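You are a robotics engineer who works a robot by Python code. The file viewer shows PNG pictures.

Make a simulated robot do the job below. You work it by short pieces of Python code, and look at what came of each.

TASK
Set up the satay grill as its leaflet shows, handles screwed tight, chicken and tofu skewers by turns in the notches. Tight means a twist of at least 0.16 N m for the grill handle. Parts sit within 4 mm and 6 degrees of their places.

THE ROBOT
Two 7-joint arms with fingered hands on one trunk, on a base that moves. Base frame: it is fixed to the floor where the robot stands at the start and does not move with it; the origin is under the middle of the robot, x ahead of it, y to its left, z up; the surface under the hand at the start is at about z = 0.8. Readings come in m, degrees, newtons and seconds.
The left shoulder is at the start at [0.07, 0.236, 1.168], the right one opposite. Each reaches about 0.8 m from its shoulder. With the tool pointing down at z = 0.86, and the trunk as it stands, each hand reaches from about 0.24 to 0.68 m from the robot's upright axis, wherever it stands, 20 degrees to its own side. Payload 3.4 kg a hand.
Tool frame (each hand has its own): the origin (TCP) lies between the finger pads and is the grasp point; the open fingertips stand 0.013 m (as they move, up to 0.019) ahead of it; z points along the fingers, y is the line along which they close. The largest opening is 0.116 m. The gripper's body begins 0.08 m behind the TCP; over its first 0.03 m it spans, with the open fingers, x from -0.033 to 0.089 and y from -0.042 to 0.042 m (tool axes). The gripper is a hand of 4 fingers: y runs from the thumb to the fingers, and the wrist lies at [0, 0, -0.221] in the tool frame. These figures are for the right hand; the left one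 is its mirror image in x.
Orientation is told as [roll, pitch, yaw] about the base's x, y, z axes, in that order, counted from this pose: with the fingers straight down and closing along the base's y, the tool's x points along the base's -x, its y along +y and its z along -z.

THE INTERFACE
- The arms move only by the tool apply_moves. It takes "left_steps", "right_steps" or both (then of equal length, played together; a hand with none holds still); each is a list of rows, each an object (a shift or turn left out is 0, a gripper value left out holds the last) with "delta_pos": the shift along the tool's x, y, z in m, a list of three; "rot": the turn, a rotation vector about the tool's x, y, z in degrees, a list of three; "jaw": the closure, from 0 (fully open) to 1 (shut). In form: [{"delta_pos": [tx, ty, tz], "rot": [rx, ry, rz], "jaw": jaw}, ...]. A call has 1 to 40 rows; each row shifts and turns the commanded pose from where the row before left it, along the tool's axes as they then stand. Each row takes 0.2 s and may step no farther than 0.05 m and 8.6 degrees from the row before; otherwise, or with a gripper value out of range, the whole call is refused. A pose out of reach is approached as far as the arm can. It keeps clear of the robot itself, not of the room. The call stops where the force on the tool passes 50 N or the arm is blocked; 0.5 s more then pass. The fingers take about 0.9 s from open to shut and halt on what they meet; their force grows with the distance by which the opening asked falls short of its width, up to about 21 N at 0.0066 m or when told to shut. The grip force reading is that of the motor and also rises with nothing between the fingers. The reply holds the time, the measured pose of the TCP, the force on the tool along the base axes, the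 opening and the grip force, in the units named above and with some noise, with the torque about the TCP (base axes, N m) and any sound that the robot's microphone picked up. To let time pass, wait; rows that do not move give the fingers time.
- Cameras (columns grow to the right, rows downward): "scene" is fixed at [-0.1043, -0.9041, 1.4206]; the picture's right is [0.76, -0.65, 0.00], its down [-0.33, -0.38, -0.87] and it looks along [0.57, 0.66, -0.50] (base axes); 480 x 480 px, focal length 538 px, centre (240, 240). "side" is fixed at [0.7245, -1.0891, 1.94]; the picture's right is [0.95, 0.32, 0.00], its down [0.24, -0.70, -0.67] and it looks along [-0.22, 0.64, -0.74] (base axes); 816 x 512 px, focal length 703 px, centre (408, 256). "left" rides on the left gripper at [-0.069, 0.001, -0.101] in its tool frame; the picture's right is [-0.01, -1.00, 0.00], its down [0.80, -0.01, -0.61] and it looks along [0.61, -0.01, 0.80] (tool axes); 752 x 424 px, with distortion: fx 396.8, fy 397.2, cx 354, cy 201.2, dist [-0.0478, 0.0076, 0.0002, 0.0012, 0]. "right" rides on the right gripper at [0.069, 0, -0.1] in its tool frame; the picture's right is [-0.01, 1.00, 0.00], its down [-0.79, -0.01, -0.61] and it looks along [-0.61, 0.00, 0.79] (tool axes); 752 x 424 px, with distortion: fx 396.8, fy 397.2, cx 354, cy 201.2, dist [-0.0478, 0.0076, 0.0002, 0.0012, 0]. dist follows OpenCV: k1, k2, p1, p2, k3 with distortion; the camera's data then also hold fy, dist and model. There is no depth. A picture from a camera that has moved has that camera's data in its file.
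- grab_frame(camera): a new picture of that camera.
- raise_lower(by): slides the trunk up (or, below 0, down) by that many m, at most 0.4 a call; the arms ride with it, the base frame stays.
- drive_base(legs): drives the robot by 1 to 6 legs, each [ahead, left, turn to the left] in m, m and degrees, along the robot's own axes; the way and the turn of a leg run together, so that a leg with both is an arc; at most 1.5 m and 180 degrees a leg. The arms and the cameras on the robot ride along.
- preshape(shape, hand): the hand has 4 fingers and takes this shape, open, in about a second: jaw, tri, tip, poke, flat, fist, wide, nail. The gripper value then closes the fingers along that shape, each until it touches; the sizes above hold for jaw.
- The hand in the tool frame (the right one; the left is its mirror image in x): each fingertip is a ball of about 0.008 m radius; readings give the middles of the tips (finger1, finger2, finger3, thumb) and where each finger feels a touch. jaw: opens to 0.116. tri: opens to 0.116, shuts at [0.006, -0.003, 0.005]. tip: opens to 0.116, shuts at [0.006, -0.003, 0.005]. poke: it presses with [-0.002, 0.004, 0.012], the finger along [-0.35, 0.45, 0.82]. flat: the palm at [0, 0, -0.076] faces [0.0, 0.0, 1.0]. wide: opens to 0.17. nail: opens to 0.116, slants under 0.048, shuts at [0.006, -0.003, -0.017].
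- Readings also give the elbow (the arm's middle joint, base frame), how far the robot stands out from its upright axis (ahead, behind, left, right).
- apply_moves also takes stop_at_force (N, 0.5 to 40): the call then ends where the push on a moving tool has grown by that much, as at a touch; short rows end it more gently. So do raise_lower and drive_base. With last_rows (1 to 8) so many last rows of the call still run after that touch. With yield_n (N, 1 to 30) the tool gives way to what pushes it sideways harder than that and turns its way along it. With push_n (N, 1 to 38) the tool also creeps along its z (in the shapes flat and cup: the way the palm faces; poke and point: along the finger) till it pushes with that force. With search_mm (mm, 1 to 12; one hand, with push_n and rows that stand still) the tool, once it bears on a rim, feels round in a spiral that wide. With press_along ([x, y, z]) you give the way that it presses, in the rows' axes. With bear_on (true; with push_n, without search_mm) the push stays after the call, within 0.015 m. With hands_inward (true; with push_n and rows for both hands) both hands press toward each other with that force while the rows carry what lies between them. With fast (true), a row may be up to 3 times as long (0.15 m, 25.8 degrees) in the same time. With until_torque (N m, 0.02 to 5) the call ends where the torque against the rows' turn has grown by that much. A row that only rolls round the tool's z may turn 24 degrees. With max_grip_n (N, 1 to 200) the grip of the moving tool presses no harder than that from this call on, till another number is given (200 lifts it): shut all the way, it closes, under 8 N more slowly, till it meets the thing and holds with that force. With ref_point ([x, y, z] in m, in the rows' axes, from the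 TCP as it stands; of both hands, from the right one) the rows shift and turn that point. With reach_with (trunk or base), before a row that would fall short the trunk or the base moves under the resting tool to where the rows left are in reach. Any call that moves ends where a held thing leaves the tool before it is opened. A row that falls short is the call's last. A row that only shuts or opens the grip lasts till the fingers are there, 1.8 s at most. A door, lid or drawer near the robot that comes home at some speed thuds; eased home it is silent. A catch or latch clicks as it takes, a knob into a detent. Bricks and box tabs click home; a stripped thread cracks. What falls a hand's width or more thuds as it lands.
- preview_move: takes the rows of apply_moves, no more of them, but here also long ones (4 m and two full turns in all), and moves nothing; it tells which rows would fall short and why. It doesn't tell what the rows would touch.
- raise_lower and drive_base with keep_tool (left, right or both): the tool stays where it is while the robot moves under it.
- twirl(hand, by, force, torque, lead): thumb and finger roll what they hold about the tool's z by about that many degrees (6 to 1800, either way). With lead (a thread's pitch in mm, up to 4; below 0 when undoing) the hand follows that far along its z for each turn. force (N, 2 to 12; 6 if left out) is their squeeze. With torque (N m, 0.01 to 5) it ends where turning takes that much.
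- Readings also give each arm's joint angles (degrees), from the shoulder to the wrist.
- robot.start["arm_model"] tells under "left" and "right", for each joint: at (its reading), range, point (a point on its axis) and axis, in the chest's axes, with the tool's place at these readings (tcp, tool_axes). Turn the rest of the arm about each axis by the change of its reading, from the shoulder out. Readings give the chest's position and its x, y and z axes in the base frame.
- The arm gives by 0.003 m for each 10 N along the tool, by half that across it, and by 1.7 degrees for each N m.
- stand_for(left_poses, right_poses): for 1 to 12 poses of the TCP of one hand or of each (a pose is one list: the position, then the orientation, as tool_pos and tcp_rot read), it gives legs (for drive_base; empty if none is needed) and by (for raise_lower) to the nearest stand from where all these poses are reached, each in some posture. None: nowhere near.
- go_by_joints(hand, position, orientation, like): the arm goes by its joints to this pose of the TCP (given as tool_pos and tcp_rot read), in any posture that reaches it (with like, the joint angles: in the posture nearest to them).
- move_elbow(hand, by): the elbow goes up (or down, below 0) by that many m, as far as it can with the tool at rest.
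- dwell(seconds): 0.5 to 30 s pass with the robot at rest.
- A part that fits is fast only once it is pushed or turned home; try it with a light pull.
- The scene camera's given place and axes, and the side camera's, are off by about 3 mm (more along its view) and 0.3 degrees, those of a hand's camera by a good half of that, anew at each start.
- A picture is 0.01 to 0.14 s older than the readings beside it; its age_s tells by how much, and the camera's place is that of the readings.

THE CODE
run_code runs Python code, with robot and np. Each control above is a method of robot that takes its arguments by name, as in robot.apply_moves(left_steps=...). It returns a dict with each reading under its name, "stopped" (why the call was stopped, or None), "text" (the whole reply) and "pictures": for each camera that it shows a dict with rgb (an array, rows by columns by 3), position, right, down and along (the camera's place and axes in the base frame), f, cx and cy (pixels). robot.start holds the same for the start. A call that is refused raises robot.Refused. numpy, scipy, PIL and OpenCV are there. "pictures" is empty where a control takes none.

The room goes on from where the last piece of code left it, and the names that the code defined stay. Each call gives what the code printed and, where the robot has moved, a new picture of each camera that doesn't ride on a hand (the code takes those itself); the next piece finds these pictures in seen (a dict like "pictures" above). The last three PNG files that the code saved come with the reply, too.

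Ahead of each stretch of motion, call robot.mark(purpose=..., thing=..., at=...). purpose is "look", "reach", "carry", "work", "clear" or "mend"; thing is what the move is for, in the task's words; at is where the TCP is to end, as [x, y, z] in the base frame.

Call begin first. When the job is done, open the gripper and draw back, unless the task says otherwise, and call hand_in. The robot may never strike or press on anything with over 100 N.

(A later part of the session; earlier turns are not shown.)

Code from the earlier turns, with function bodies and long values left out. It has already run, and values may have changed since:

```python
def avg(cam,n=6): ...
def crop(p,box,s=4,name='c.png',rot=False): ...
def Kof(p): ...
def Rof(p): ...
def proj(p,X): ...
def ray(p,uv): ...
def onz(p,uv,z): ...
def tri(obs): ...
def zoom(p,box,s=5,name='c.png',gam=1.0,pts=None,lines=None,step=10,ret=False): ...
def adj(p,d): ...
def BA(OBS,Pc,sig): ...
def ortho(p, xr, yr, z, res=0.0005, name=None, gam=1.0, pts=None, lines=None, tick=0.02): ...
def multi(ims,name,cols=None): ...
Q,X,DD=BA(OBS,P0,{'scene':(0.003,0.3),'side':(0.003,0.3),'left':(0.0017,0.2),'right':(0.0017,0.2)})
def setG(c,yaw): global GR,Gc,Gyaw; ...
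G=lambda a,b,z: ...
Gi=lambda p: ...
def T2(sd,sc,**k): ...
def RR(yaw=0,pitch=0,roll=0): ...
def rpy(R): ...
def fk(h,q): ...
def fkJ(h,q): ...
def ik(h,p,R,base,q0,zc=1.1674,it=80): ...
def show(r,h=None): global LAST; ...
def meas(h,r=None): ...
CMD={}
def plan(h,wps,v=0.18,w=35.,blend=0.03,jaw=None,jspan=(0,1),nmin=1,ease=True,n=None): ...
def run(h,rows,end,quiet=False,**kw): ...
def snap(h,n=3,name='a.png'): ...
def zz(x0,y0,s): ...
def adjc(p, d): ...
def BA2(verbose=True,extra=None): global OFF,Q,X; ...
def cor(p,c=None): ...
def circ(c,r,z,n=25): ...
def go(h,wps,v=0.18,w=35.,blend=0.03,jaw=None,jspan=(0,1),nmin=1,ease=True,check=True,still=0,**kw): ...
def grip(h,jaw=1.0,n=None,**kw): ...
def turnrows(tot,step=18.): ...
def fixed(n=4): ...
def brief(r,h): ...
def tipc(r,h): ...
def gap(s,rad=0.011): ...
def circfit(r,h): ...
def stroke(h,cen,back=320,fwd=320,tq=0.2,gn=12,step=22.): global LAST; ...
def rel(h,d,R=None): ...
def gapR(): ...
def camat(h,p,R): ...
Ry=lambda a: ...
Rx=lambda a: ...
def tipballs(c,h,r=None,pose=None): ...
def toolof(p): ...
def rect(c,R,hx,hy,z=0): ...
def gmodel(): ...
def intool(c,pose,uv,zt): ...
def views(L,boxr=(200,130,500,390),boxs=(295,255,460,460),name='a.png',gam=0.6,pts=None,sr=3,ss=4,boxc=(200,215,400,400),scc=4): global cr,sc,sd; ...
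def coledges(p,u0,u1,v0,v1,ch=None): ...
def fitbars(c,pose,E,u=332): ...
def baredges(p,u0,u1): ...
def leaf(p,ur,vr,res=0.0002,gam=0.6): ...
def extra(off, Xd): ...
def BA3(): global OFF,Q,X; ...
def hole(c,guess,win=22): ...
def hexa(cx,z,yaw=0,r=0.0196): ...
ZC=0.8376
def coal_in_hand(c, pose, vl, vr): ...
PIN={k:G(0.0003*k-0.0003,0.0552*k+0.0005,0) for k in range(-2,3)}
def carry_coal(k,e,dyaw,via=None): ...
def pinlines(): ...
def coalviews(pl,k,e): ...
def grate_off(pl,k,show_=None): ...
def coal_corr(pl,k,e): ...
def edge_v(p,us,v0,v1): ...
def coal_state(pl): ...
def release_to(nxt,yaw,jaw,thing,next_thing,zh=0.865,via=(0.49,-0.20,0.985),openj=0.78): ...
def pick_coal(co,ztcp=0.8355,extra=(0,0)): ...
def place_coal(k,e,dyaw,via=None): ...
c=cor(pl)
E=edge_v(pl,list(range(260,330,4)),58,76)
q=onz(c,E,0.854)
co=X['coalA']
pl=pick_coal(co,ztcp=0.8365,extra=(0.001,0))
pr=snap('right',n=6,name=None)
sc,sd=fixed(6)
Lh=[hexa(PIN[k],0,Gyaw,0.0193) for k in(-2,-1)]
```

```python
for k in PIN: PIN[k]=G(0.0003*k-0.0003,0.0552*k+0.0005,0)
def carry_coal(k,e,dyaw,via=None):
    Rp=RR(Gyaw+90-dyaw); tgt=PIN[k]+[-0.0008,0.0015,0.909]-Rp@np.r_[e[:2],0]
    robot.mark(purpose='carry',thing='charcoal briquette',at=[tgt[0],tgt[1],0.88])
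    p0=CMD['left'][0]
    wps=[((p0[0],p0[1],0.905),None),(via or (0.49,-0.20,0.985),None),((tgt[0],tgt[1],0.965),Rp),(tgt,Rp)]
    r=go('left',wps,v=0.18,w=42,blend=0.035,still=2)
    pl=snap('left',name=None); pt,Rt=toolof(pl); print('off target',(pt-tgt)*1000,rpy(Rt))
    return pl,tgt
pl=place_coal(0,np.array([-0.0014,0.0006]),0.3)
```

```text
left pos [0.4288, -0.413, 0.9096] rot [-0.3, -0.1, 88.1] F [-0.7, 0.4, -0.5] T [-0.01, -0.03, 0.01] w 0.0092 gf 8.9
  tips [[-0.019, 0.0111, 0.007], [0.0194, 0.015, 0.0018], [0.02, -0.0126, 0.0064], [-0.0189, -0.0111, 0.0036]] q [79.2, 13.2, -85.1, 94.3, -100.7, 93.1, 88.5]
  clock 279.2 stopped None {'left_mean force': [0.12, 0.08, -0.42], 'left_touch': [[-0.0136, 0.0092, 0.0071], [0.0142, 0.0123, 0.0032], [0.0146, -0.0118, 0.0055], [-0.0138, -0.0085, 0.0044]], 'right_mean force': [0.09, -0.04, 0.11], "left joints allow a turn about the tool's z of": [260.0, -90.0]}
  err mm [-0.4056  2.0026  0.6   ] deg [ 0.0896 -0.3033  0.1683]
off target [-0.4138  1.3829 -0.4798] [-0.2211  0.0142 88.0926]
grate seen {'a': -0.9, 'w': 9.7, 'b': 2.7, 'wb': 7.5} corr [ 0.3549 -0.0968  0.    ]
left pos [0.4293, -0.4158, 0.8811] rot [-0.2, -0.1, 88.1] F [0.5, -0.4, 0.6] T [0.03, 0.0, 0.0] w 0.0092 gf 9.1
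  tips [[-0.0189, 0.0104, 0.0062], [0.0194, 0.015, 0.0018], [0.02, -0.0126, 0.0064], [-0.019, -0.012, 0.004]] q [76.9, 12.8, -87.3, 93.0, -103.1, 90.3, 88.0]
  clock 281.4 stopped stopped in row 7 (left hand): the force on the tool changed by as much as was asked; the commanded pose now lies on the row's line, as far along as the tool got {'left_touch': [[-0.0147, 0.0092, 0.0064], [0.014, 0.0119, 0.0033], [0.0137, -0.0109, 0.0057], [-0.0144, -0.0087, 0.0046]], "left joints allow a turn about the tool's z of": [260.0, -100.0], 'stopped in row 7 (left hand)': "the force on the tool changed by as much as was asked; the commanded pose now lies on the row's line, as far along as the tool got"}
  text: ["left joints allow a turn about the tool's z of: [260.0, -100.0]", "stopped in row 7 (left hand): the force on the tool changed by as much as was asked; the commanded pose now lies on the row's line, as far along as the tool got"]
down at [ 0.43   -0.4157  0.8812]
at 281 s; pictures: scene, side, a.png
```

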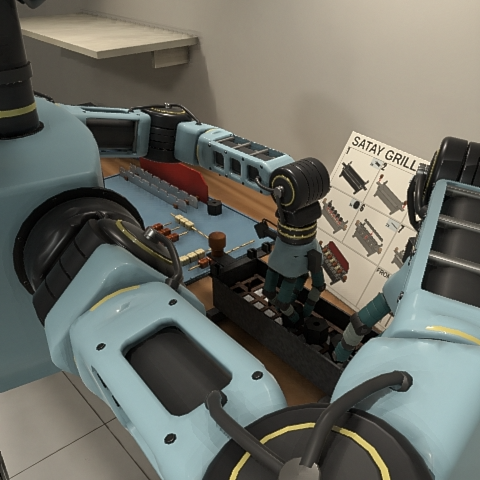

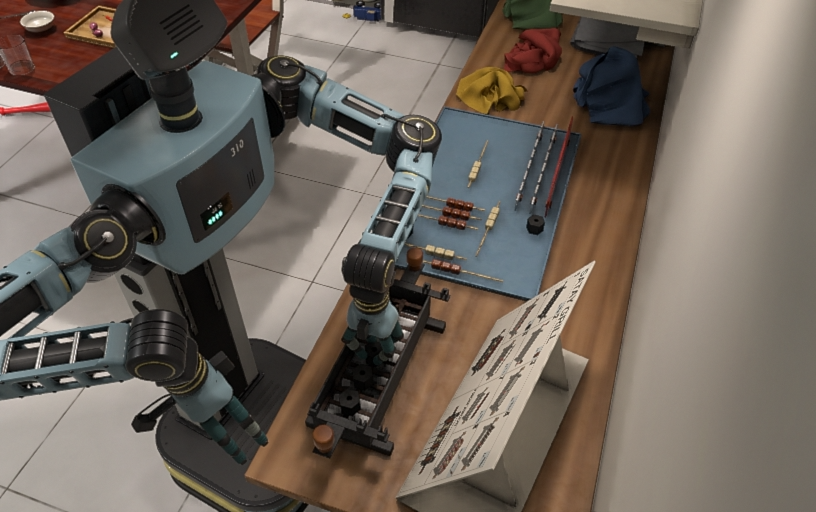

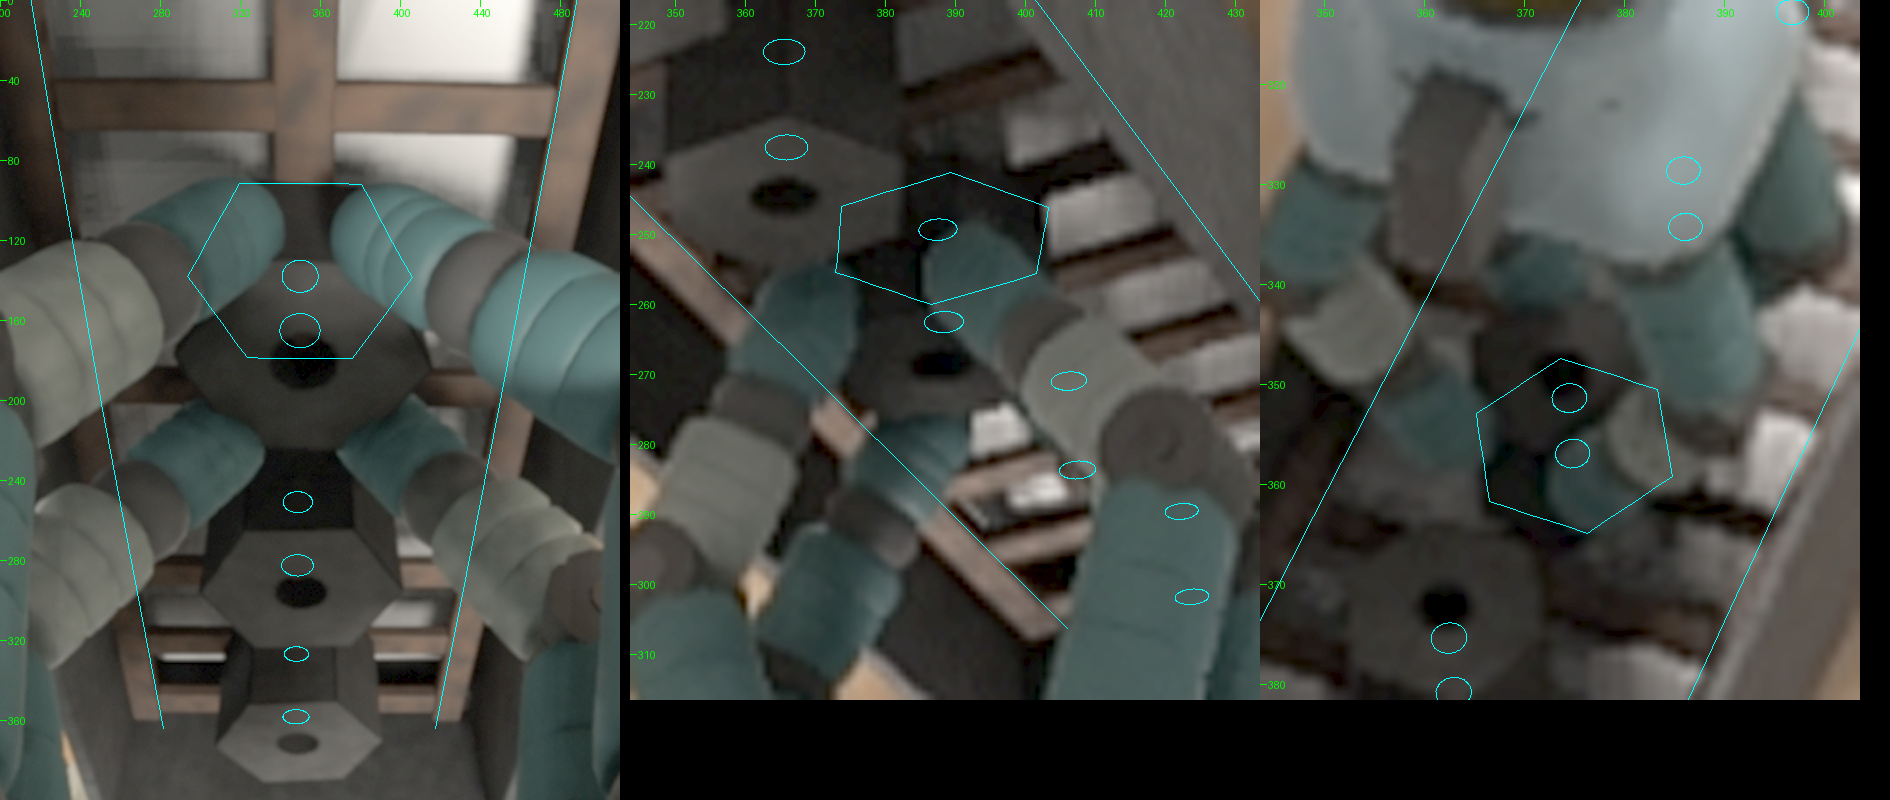

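```python
co=X['coalD']
release_to(co,90.7,0.77,'third charcoal briquette','fourth charcoal briquette',via=(0.52,-0.19,0.985))
pl=pick_coal(co,ztcp=0.8355)
pr=snap('right',n=6,name=None); sc,sd=fixed(6)
Lh=[hexa(PIN[k],0,Gyaw,0.0193) for k in(-2,-1,0)]
multi([ortho(cor(pr),(0.39,0.465),(-0.555,-0.385),0.879,0.00015,None,0.5,tick=0.01,lines=Lh),ortho(sd,(0.39,0.465),(-0.555,-0.385),0.879,0.00015,None,0.5,tick=0.01,lines=Lh)],'a.png',1)
```

```text
left pos [0.6335, 0.0568, 0.8627] rot [0.2, 0.1, 90.7] F [0.1, -0.4, 0.4] T [-0.03, 0.01, -0.01] w 0.026 gf 0.1
  tips [[-0.0195, 0.0206, 0.0037], [0.0187, 0.0206, 0.0045], [0.0192, -0.0207, 0.005], [-0.0185, -0.0203, 0.0053]] q [71.8, 56.9, -75.7, 58.5, -97.7, 84.0, 11.4]
  clock 287.7 stopped None {'left_mean force': [0.15, 0.09, -0.12], 'right_mean force': [0.13, 0.13, 0.0], "left joints allow a turn about the tool's z of": [180.0, -160.0]}
  err mm [-1.6555  3.2944 -2.3   ] deg [-0.1024  0.1988 -0.0002]
hole [355.8564 145.1817] 578 [  1.533   -2.7693 -27.0999]
left pos [0.6344, 0.0522, 0.8342] rot [0.2, 0.2, 90.7] F [0.5, 0.5, -0.2] T [-0.02, -0.08, -0.01] w 0.026 gf 0.1
  tips [[-0.0195, 0.0206, 0.0037], [0.0187, 0.0206, 0.0045], [0.0192, -0.0207, 0.005], [-0.0185, -0.0203, 0.0053]] q [69.3, 54.7, -76.2, 55.7, -97.8, 80.8, 10.7]
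  clock 289.1 stopped None {"left joints allow a turn about the tool's z of": [180.0, -160.0]}
  err mm [-2.2885  1.4637 -2.6001] deg [-0.2024  0.1975 -0.0003]
left pos [0.6345, 0.0521, 0.8339] rot [0.2, 0.1, 90.7] F [-0.1, -0.4, 0.1] T [-0.02, 0.01, 0.03] w 0.0154 gf 8.8
  tips [[-0.0189, 0.0108, 0.0025], [0.0198, 0.0131, 0.0027], [0.0197, -0.0101, 0.0016], [-0.0183, -0.0122, 0.0026]] q [69.3, 54.7, -76.2, 55.7, -97.8, 80.7, 10.8]
  clock 290.4 stopped None {'left_mean force': [0.17, 0.03, 0.17], 'left_touch': [[-0.0147, 0.0101, 0.0022], [0.0141, 0.0113, 0.0027], [0.015, -0.008, 0.0024], [-0.0144, -0.01, 0.0029]], 'right_mean force': [-0.03, -0.01, -0.16], "left joints allow a turn about the tool's z of": [180.0, -160.0]}
  err mm [-2.1885  1.3637 -2.9001] deg [-0.1024  0.1988 -0.0002]
left pos [0.6353, 0.0525, 0.8767] rot [0.2, 0.1, 90.7] F [-0.3, -0.1, 0.5] T [0.0, 0.0, 0.01] w 0.0154 gf 8.5
  tips [[-0.0189, 0.0107, 0.0032], [0.0198, 0.0131, 0.0027], [0.0197, -0.0101, 0.0016], [-0.0183, -0.0122, 0.0026]] q [73.6, 56.8, -76.9, 59.0, -97.1, 84.9, 12.1]
  clock 291.9 stopped None {'left_touch': [[-0.0152, 0.0087, 0.0029], [0.0145, 0.0111, 0.0039], [0.015, -0.0082, 0.0019], [-0.0136, -0.0102, 0.0037]], "left joints allow a turn about the tool's z of": [180.0, -160.0]}
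  err mm [-1.3885  1.7637 -0.1001] deg [-0.1024  0.1988 -0.0002]
[(0.789522267839078, -0.017880033111769025), (8.229438803940976, 0.01711336804638325)]
at 292 s; pictures: scene, side, b.png, a.png
```

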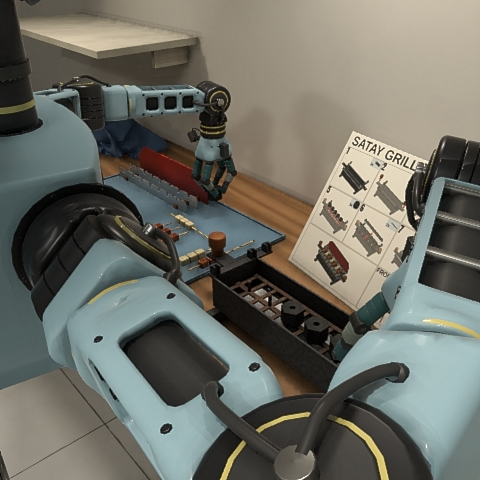

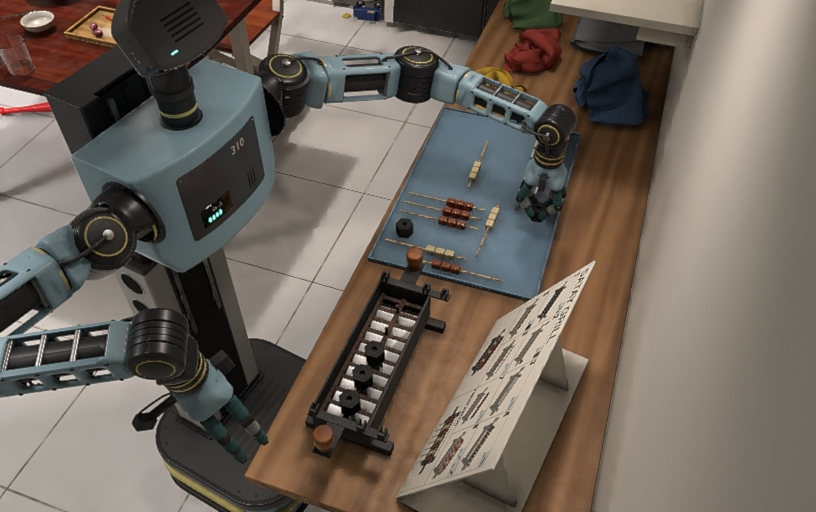

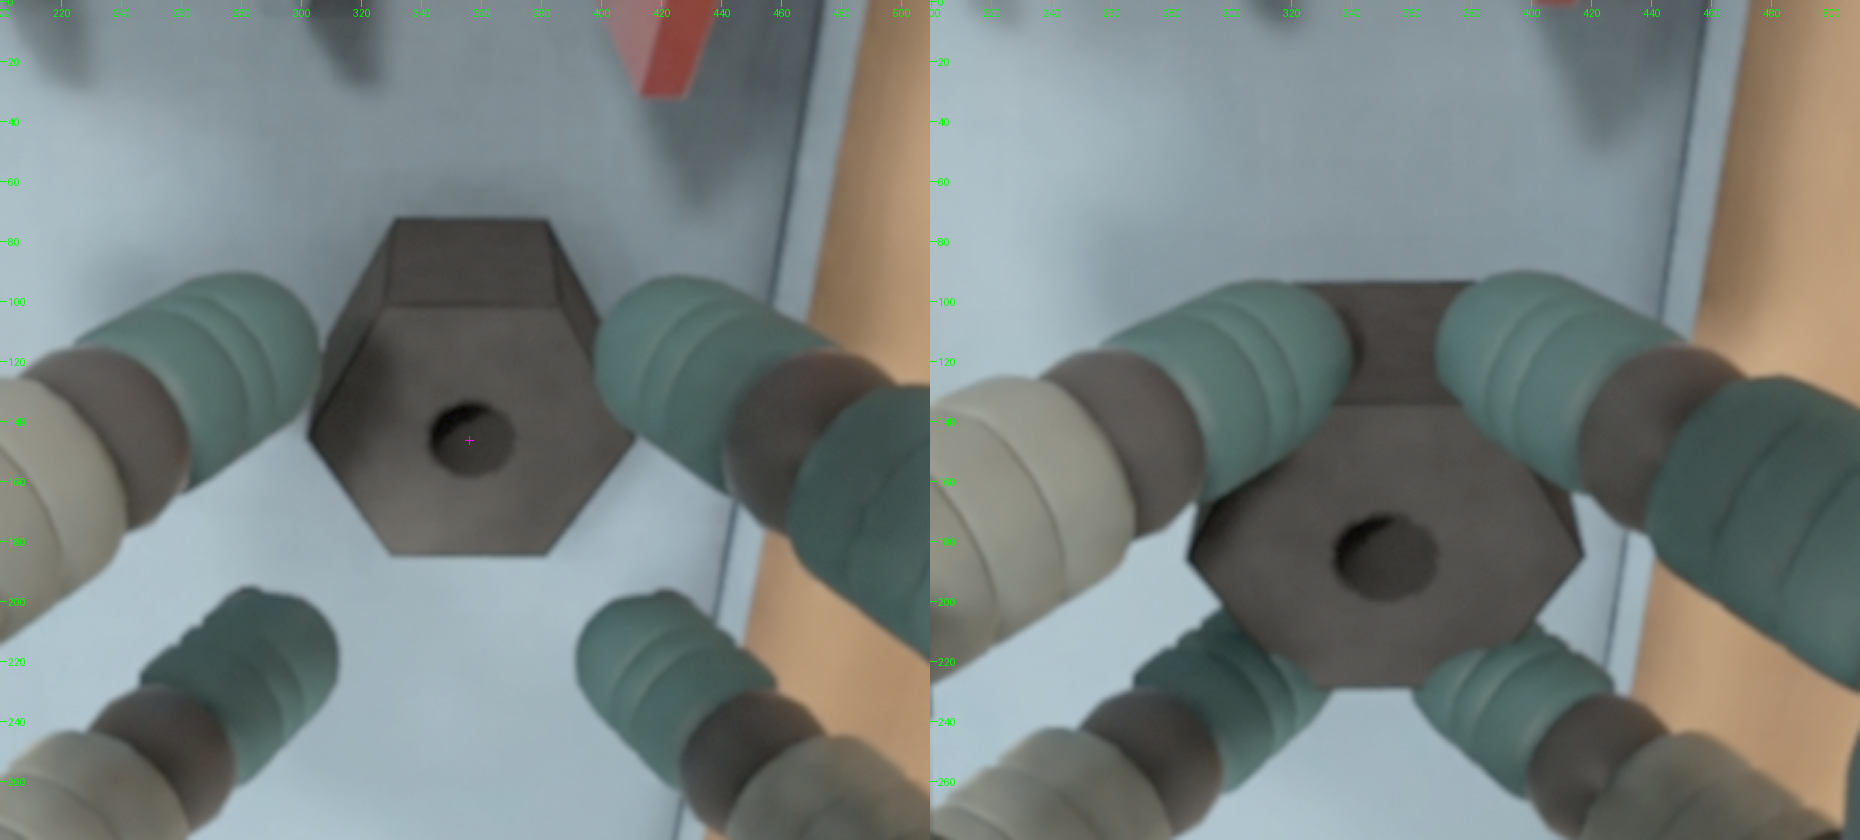

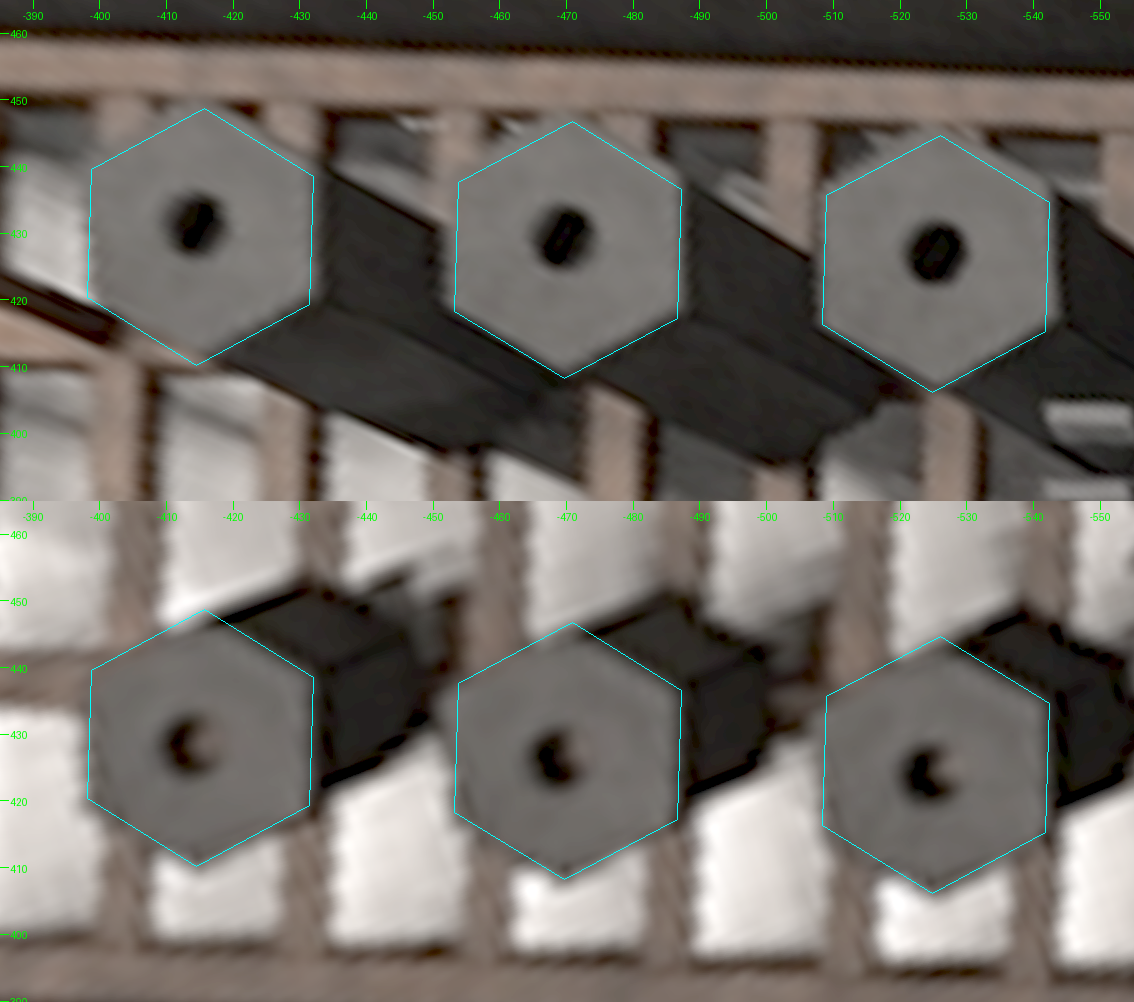

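```python
import inspect
e=np.array([-0.0004,0.0002])
pl=place_coal(1,e,1.0,via=(0.52,-0.19,0.985))
```

```text
left pos [0.43, -0.3573, 0.9097] rot [0.1, -0.2, 87.4] F [-0.1, -0.1, -0.7] T [-0.05, -0.01, 0.01] w 0.0149 gf 9.2
  tips [[-0.0189, 0.0107, 0.0032], [0.0198, 0.0131, 0.0027], [0.0197, -0.0101, 0.0016], [-0.0183, -0.0122, 0.0026]] q [77.0, 24.5, -83.2, 104.9, -101.2, 94.4, 86.7]
  clock 296.7 stopped None {'left_mean force': [0.09, -0.29, -0.42], 'left_touch': [[-0.0147, 0.009, 0.0031], [0.0133, 0.0102, 0.0028], [0.0152, -0.0083, 0.0018], [-0.0151, -0.0091, 0.0028]], 'right_mean force': [-0.45, -0.14, -0.14], "left joints allow a turn about the tool's z of": [260.0, -90.0]}
  err mm [-0.8404  1.5266  0.7   ] deg [0.2045 0.0905 0.1688]
off target [-1.3626  0.8138  0.5448] [ 0.1229 -0.1282 87.2454]
grate seen {'a': 0.1, 'w': 9.2, 'b': 2.9, 'wb': 7.7} corr [2.4056 0.5721 0.    ]
left pos [0.4315, -0.3559, 0.8761] rot [0.1, -0.2, 87.4] F [-1.7, -0.1, -0.7] T [0.0, 0.01, -0.03] w 0.0148 gf 9.4
  tips [[-0.0189, 0.0107, 0.0032], [0.0198, 0.0131, 0.0027], [0.0197, -0.0101, 0.0016], [-0.0183, -0.0122, 0.0026]] q [74.2, 24.6, -85.7, 103.3, -104.5, 91.2, 85.4]
  clock 299.0 stopped stopped in row 7 (left hand): the force on the tool changed by as much as was asked; the commanded pose now lies on the row's line, as far along as the tool got {'left_touch': [[-0.015, 0.0091, 0.0032], [0.0137, 0.0096, 0.0021], [0.015, -0.0071, 0.0028], [-0.0151, -0.0094, 0.0032]], "left joints allow a turn about the tool's z of": [250.0, -100.0], 'stopped in row 7 (left hand)': "the force on the tool changed by as much as was asked; the commanded pose now lies on the row's line, as far along as the tool got"}
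  text: ["left joints allow a turn about the tool's z of: [250.0, -100.0]", "stopped in row 7 (left hand): the force on the tool changed by as much as was asked; the commanded pose now lies on the row's line, as far along as the tool got"]
down at [ 0.4326 -0.3572  0.8766]
at 299 s; pictures: scene, side, a.png
```

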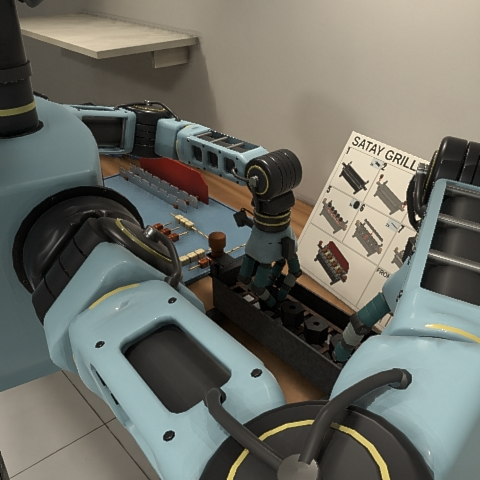

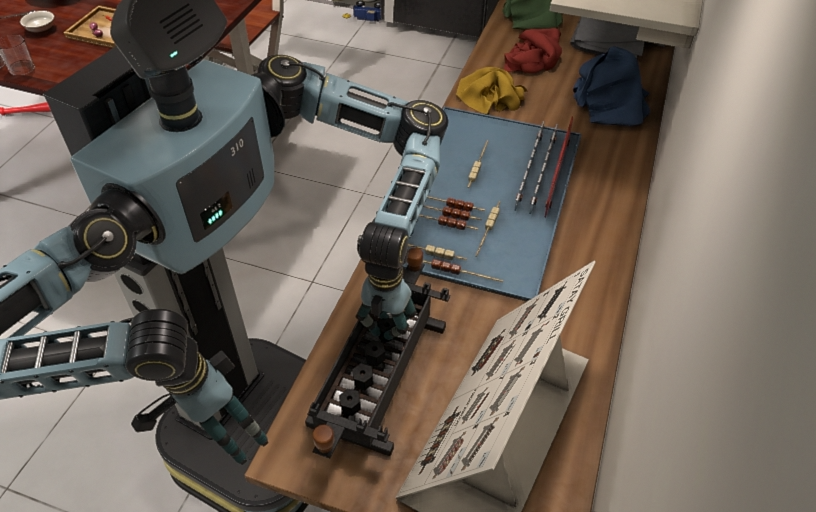

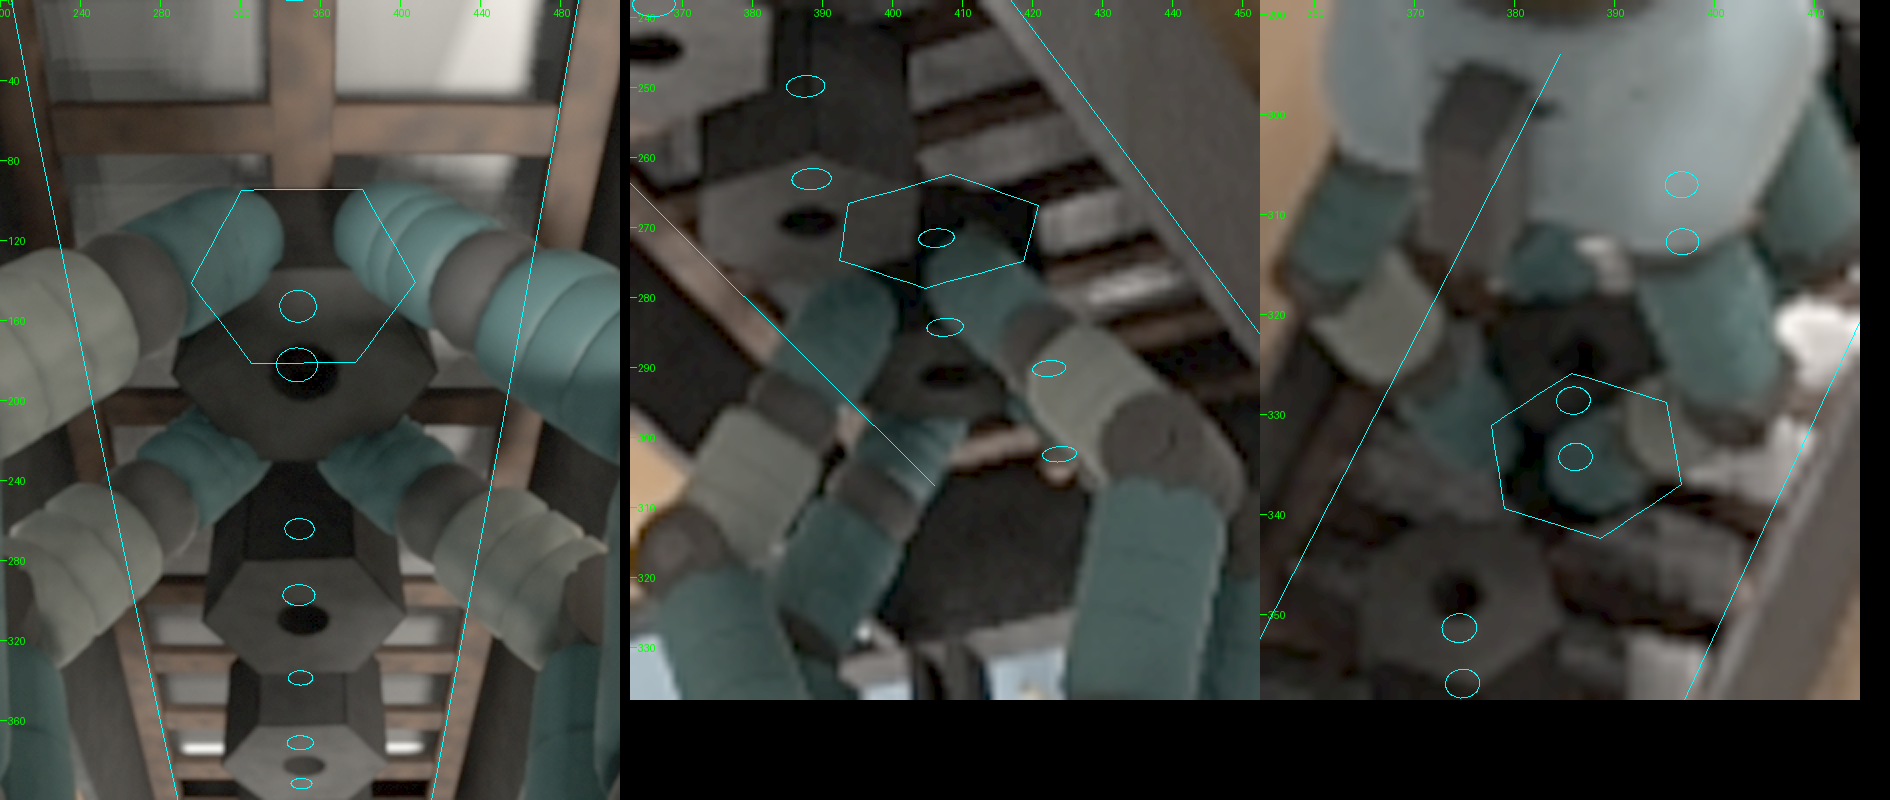

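```python
co=X['coal1']; print(co)
pt,Rt=toolof(snap('left',n=1,name=None))
old=CMD['left']; CMD['left']=(pt,old[1])
go('left',[((pt[0],pt[1],0.965),None),((0.41,-0.20,0.985),None),((co[0],co[1],0.92),RR(104.7)),((co[0],co[1],0.865),RR(104.7)),((co[0],co[1],0.835),RR(104.7))],check='only')
CMD['left']=old
```

```text
[ 0.3613 -0.0532  0.8385]
16 every row is in reach
left fingertips at the last pose, as now bent (base frame): [[0.346, -0.036, 0.83], [0.353, -0.073, 0.83], [0.376, -0.068, 0.831], [0.368, -0.03, 0.83]]
at 299 s; pictures: scene, side
```

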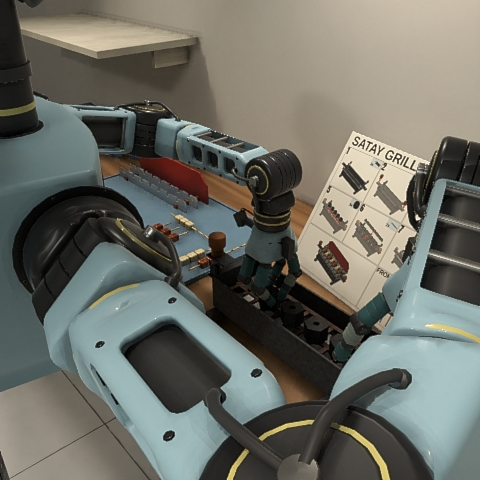

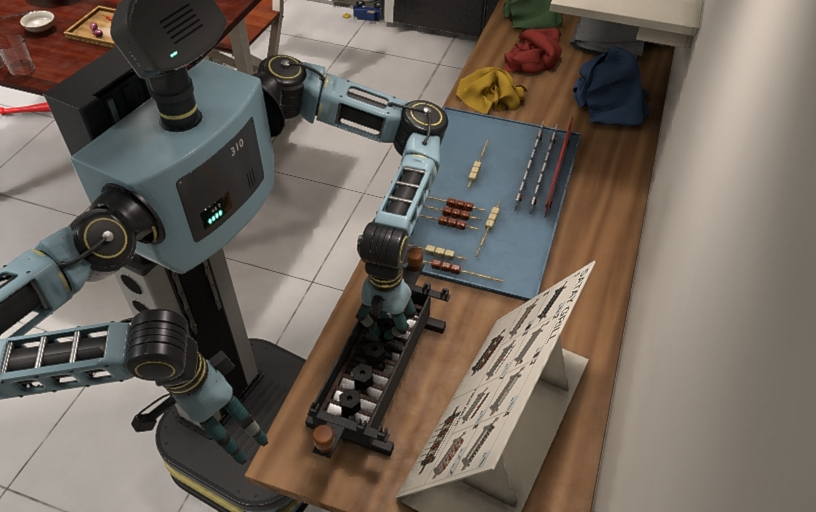

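```python
r=release_to(co,104.7,0.77,'charcoal briquette','charcoal briquette',via=(0.41,-0.20,0.985))
pl=snap('left',name=None); c=cor(pl); pt,Rt=toolof(pl); print(pt,rpy(Rt))
pr=snap('right',name=None); cr=cor(pr)
u,v=proj(cr,PIN[0]+[0,0,0.885])[0].astype(int)
multi([zoom(c,(200,0,510,280),3,gam=0.6,pts=[[co[0],co[1],ZC]],lines=[hexa(np.array(co),ZC,14.7)],step=20,ret=True),zoom(cr,(u-70,v-80,u+70,v+60),6,gam=0.55,lines=[hexa(PIN[k],0.879,Gyaw) for k in range(-2,2)],ret=True)],'a.png')
```

```text
left pos [0.361, -0.0516, 0.8633] rot [0.1, 0.1, 104.5] F [0.4, 0.2, -0.5] T [-0.01, 0.02, 0.02] w 0.0262 gf 0.0
  tips [[-0.019, 0.0215, 0.0045], [0.0189, 0.0207, 0.0051], [0.0194, -0.0216, 0.0052], [-0.018, -0.0211, 0.005]] q [59.3, 96.6, -80.7, 140.5, -104.4, 73.8, 70.6]
  clock 304.3 stopped None {'left_mean force': [0.23, 0.01, -0.47], 'right_mean force': [-0.02, 0.3, 0.13], "left joints allow a turn about the tool's z of": [240.0, -100.0]}
  err mm [-0.2717  1.55   -1.7   ] deg [-0.122   0.0716 -0.2001]
[ 0.3618 -0.0517  0.8626] [  0.1255   0.3399 104.5014]
at 304 s; pictures: scene, side, a.png
```

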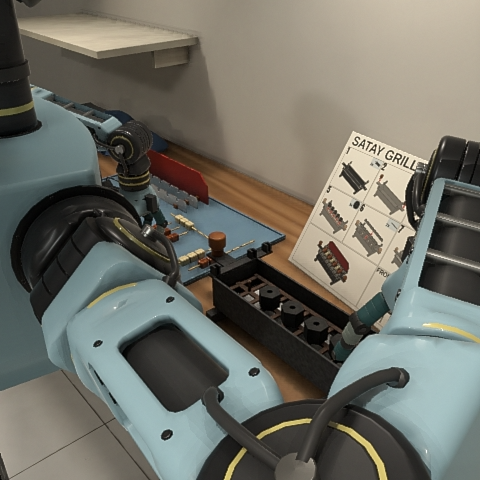

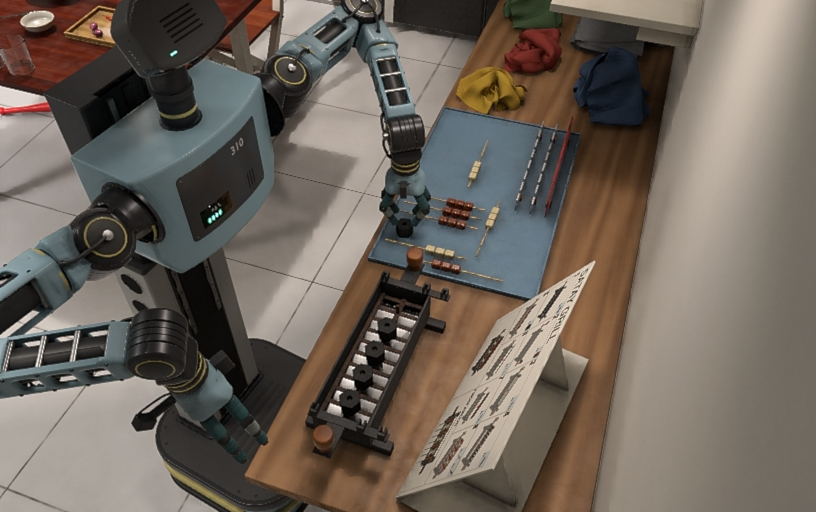

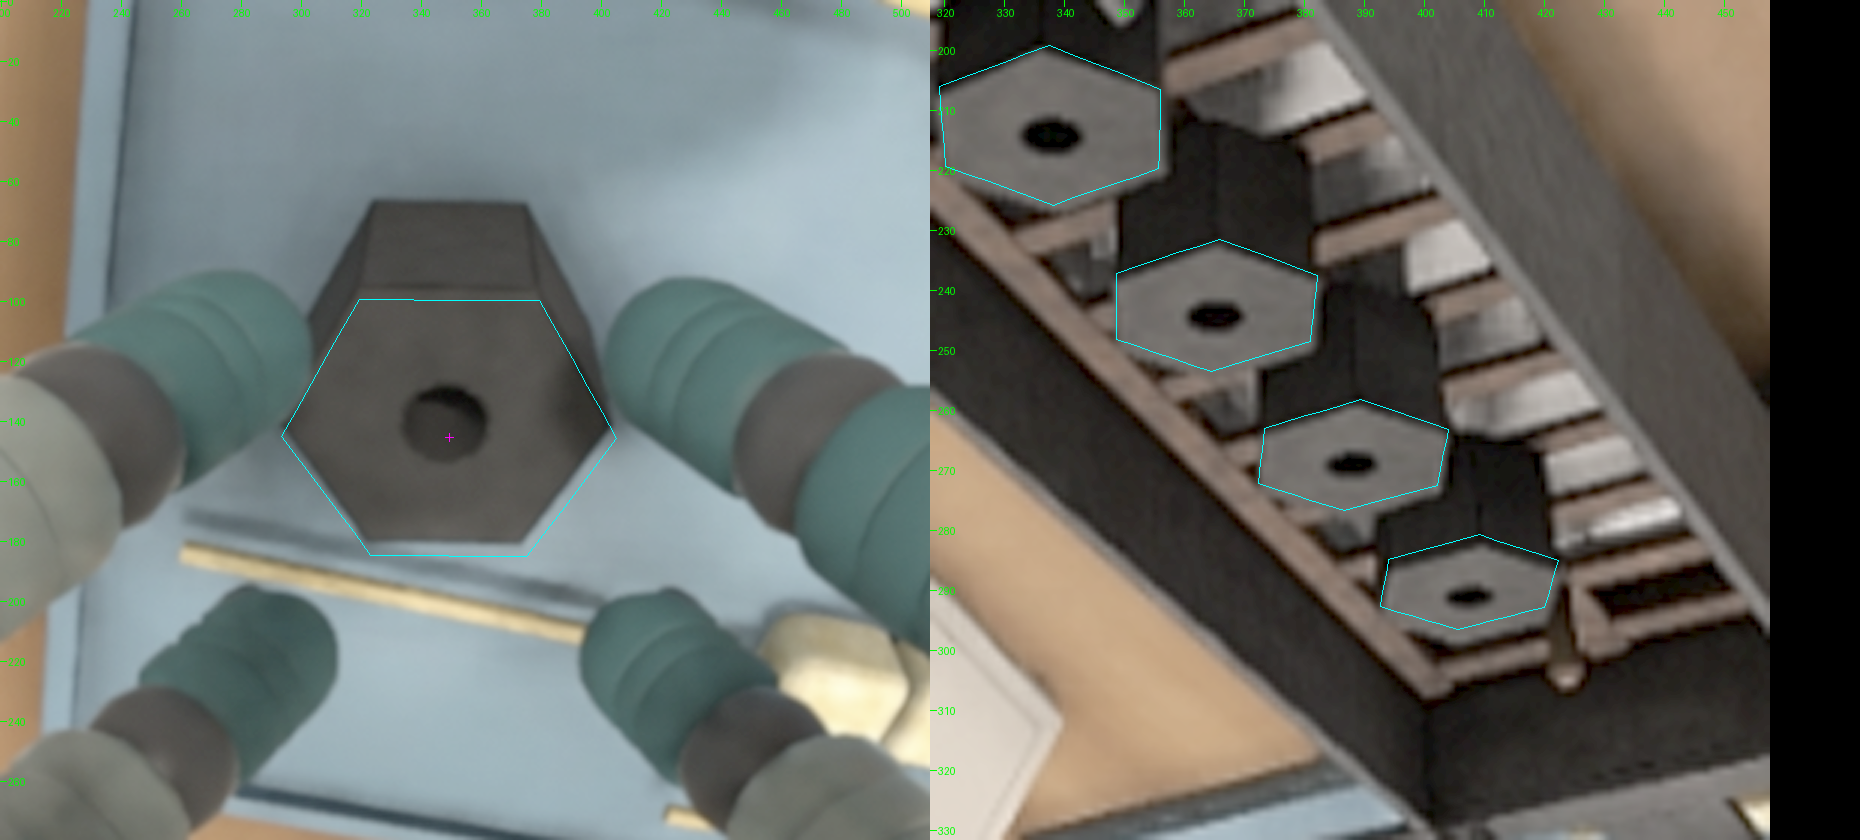

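```python
pl=pick_coal(co)
```

```text
hole [348.1158 139.8746] 622 [ -1.1693  -0.4168 -26.01  ]
left pos [0.3599, -0.0521, 0.836] rot [0.1, 0.2, 104.5] F [1.0, -0.3, -0.2] T [0.01, -0.03, -0.02] w 0.0262 gf 0.1
  tips [[-0.019, 0.0215, 0.0045], [0.0189, 0.0207, 0.0051], [0.0194, -0.0216, 0.0052], [-0.018, -0.0211, 0.005]] q [56.2, 94.5, -83.3, 138.6, -109.2, 70.3, 72.1]
  clock 305.6 stopped None {"left joints allow a turn about the tool's z of": [240.0, -100.0]}
  err mm [-0.2024  1.4668 -1.89  ] deg [-0.2187  0.0464 -0.2002]
left pos [0.3601, -0.052, 0.8361] rot [0.1, 0.1, 104.5] F [-0.6, -0.8, 1.6] T [0.0, -0.01, -0.01] w 0.0105 gf 9.1
  tips [[-0.0194, 0.013, 0.0074], [0.0192, 0.0137, 0.0047], [0.0186, -0.0135, 0.0057], [-0.0194, -0.014, 0.004]] q [56.2, 94.4, -83.3, 138.5, -109.1, 70.3, 72.1]
  clock 307.3 stopped None {'left_mean force': [0.04, 0.15, 1.43], 'left_touch': [[-0.0135, 0.0104, 0.0068], [0.014, 0.0113, 0.0048], [0.0142, -0.0103, 0.0056], [-0.0144, -0.0114, 0.0042]], 'right_mean force': [-0.1, -0.06, 0.08], "left joints allow a turn about the tool's z of": [240.0, -100.0]}
  err mm [-0.0024  1.5668 -1.79  ] deg [-0.122   0.0716 -0.2001]
left pos [0.3597, -0.0506, 0.8758] rot [0.1, 0.2, 104.5] F [0.1, 0.3, -1.5] T [-0.02, 0.03, -0.01] w 0.01 gf 9.7
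  tips [[-0.0191, 0.0122, 0.0064], [0.0185, 0.0134, 0.0049], [0.0186, -0.0135, 0.0057], [-0.0196, -0.0131, 0.0033]] q [59.6, 97.7, -78.4, 141.6, -102.2, 75.2, 70.4]
  clock 308.8 stopped None {'left_touch': [[-0.0138, 0.0099, 0.0064], [0.0136, 0.0103, 0.0043], [0.0142, -0.0111, 0.0063], [-0.0146, -0.01, 0.0034]], "left joints allow a turn about the tool's z of": [240.0, -100.0]}
  err mm [-0.4024  2.9668 -2.09  ] deg [-0.2187  0.0464 -0.2002]
[(-2.865177839832598, -0.018885442442210743), (-2.6572801038922718, 0.01510486031515548)]
at 309 s; pictures: scene, side, b.png
```

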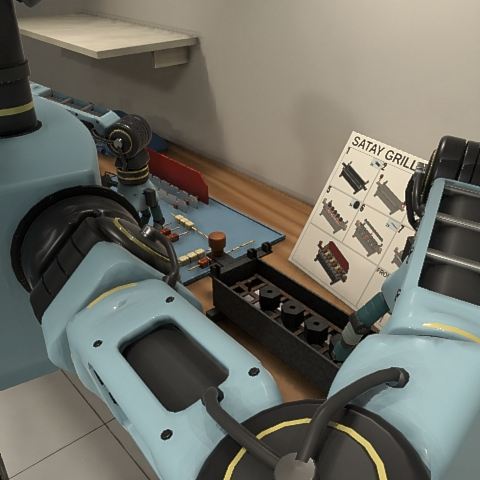

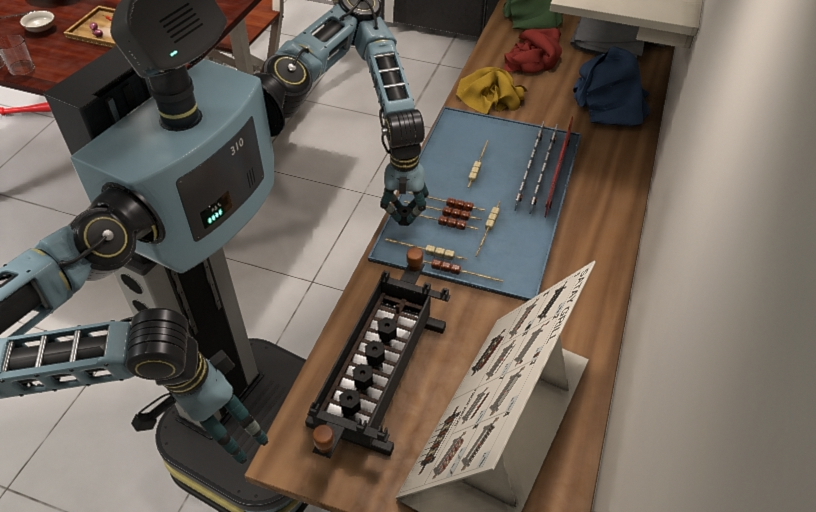

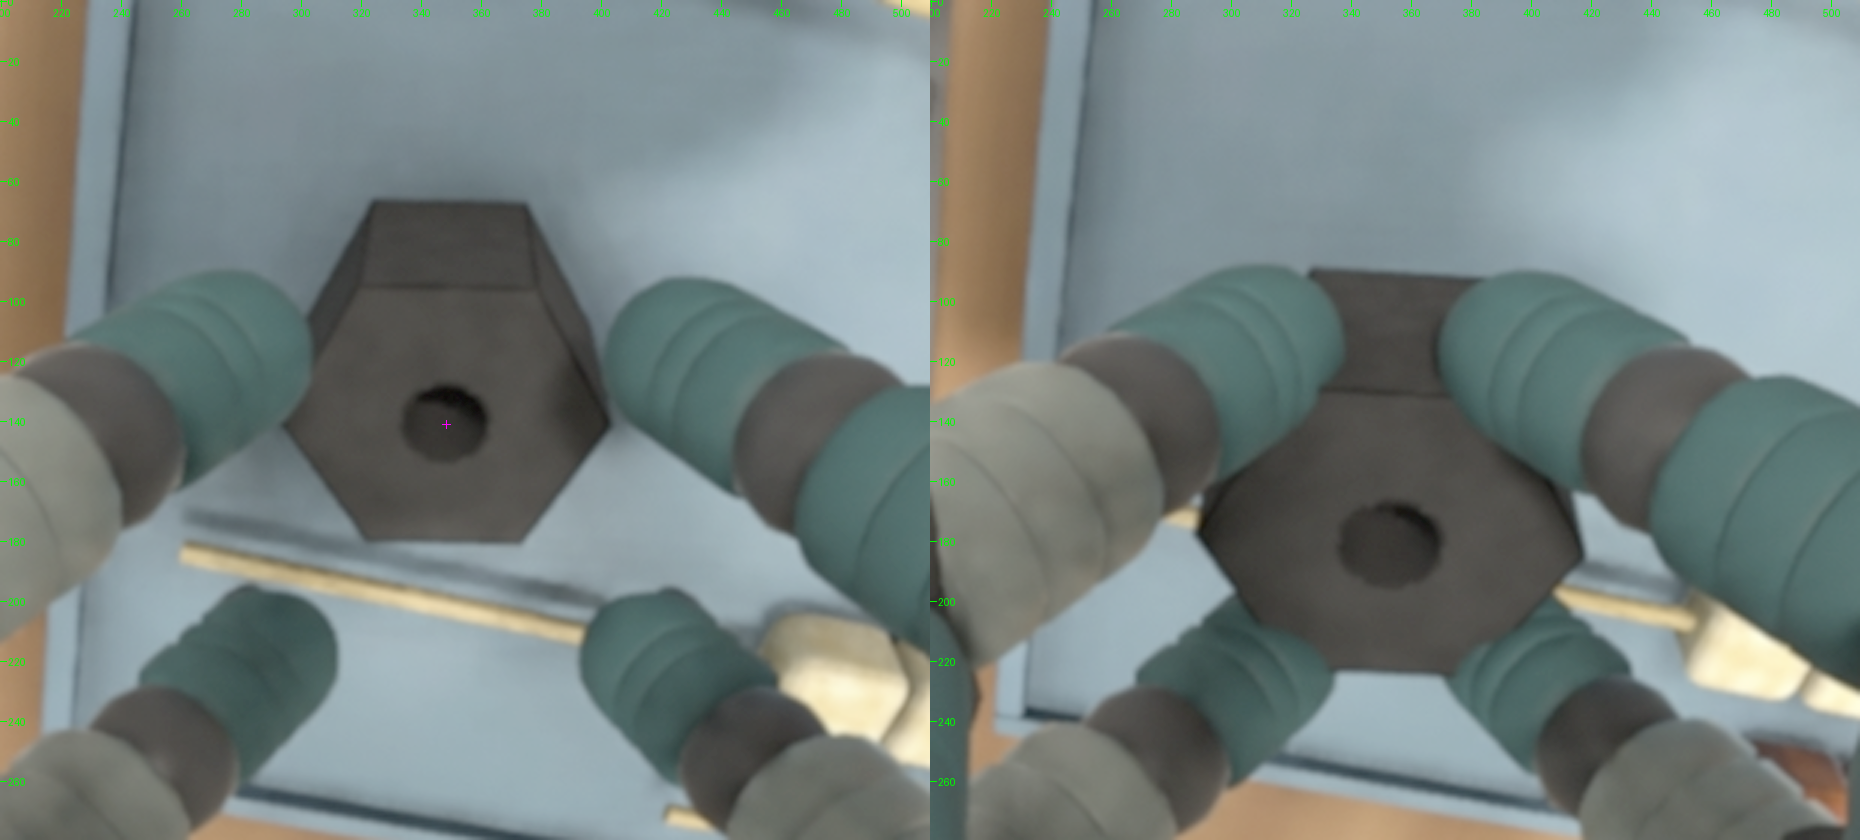

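```python
c=cor(pl); pose=toolof(pl)
print(intool(c,pose,[[353,181]],-0.0015)*1000, intool(c,pose,[[289.5,177.5],[418,185]],-0.0015)*1000)
print(PIN)
```

```text
[[-1.9032 -0.4015 -1.5   ]] [[ -2.9462  18.1013  -1.5   ]
 [ -0.6914 -19.6003  -1.5   ]]
{-2: array([ 0.4254, -0.5254,  0.    ]), -1: array([ 0.4275, -0.4702,  0.    ]), 0: array([ 0.4295, -0.4151,  0.    ]), 1: array([ 0.4315, -0.3599,  0.    ]), 2: array([ 0.4335, -0.3048,  0.    ])}
at 309 s; pictures: none, as the robot has not moved
```

```python
e=np.array([-0.0008,-0.0003])
pl,tgt=carry_coal(2,e,-1.0,via=(0.40,-0.17,0.995))
d=coal_corr(pl,2,e)
coalviews(pl,2,e)
```

```text
left pos [0.4324, -0.3035, 0.9086] rot [0.2, 0.2, 89.1] F [-0.2, 0.8, -0.3] T [-0.02, 0.01, 0.03] w 0.0102 gf 8.7
  tips [[-0.0185, 0.011, 0.0061], [0.0192, 0.0126, 0.0035], [0.0186, -0.0135, 0.006], [-0.0189, -0.0128, 0.0037]] q [74.8, 35.8, -81.0, 113.1, -101.2, 94.3, 85.0]
  clock 312.5 stopped None {'left_mean force': [-0.04, -0.05, -0.49], 'left_touch': [[-0.0138, 0.0094, 0.0059], [0.0142, 0.0084, 0.0041], [0.0138, -0.0103, 0.0055], [-0.0155, -0.0106, 0.0038]], 'right_mean force': [-0.2, -0.12, -0.08], "left joints allow a turn about the tool's z of": [250.0, -90.0]}
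  err mm [ 0.0472  0.5489 -0.4   ] deg [-0.1971  0.2029 -0.1317]
off target [ 0.0388 -0.9852 -1.6208] [ 0.2498  0.4794 88.9596]
grate seen {'a': 0.5, 'w': 9.2, 'b': 3.9, 'wb': 3.6} corr [1.4942 3.6307 0.    ]
at 313 s; pictures: scene, side, a.png
```

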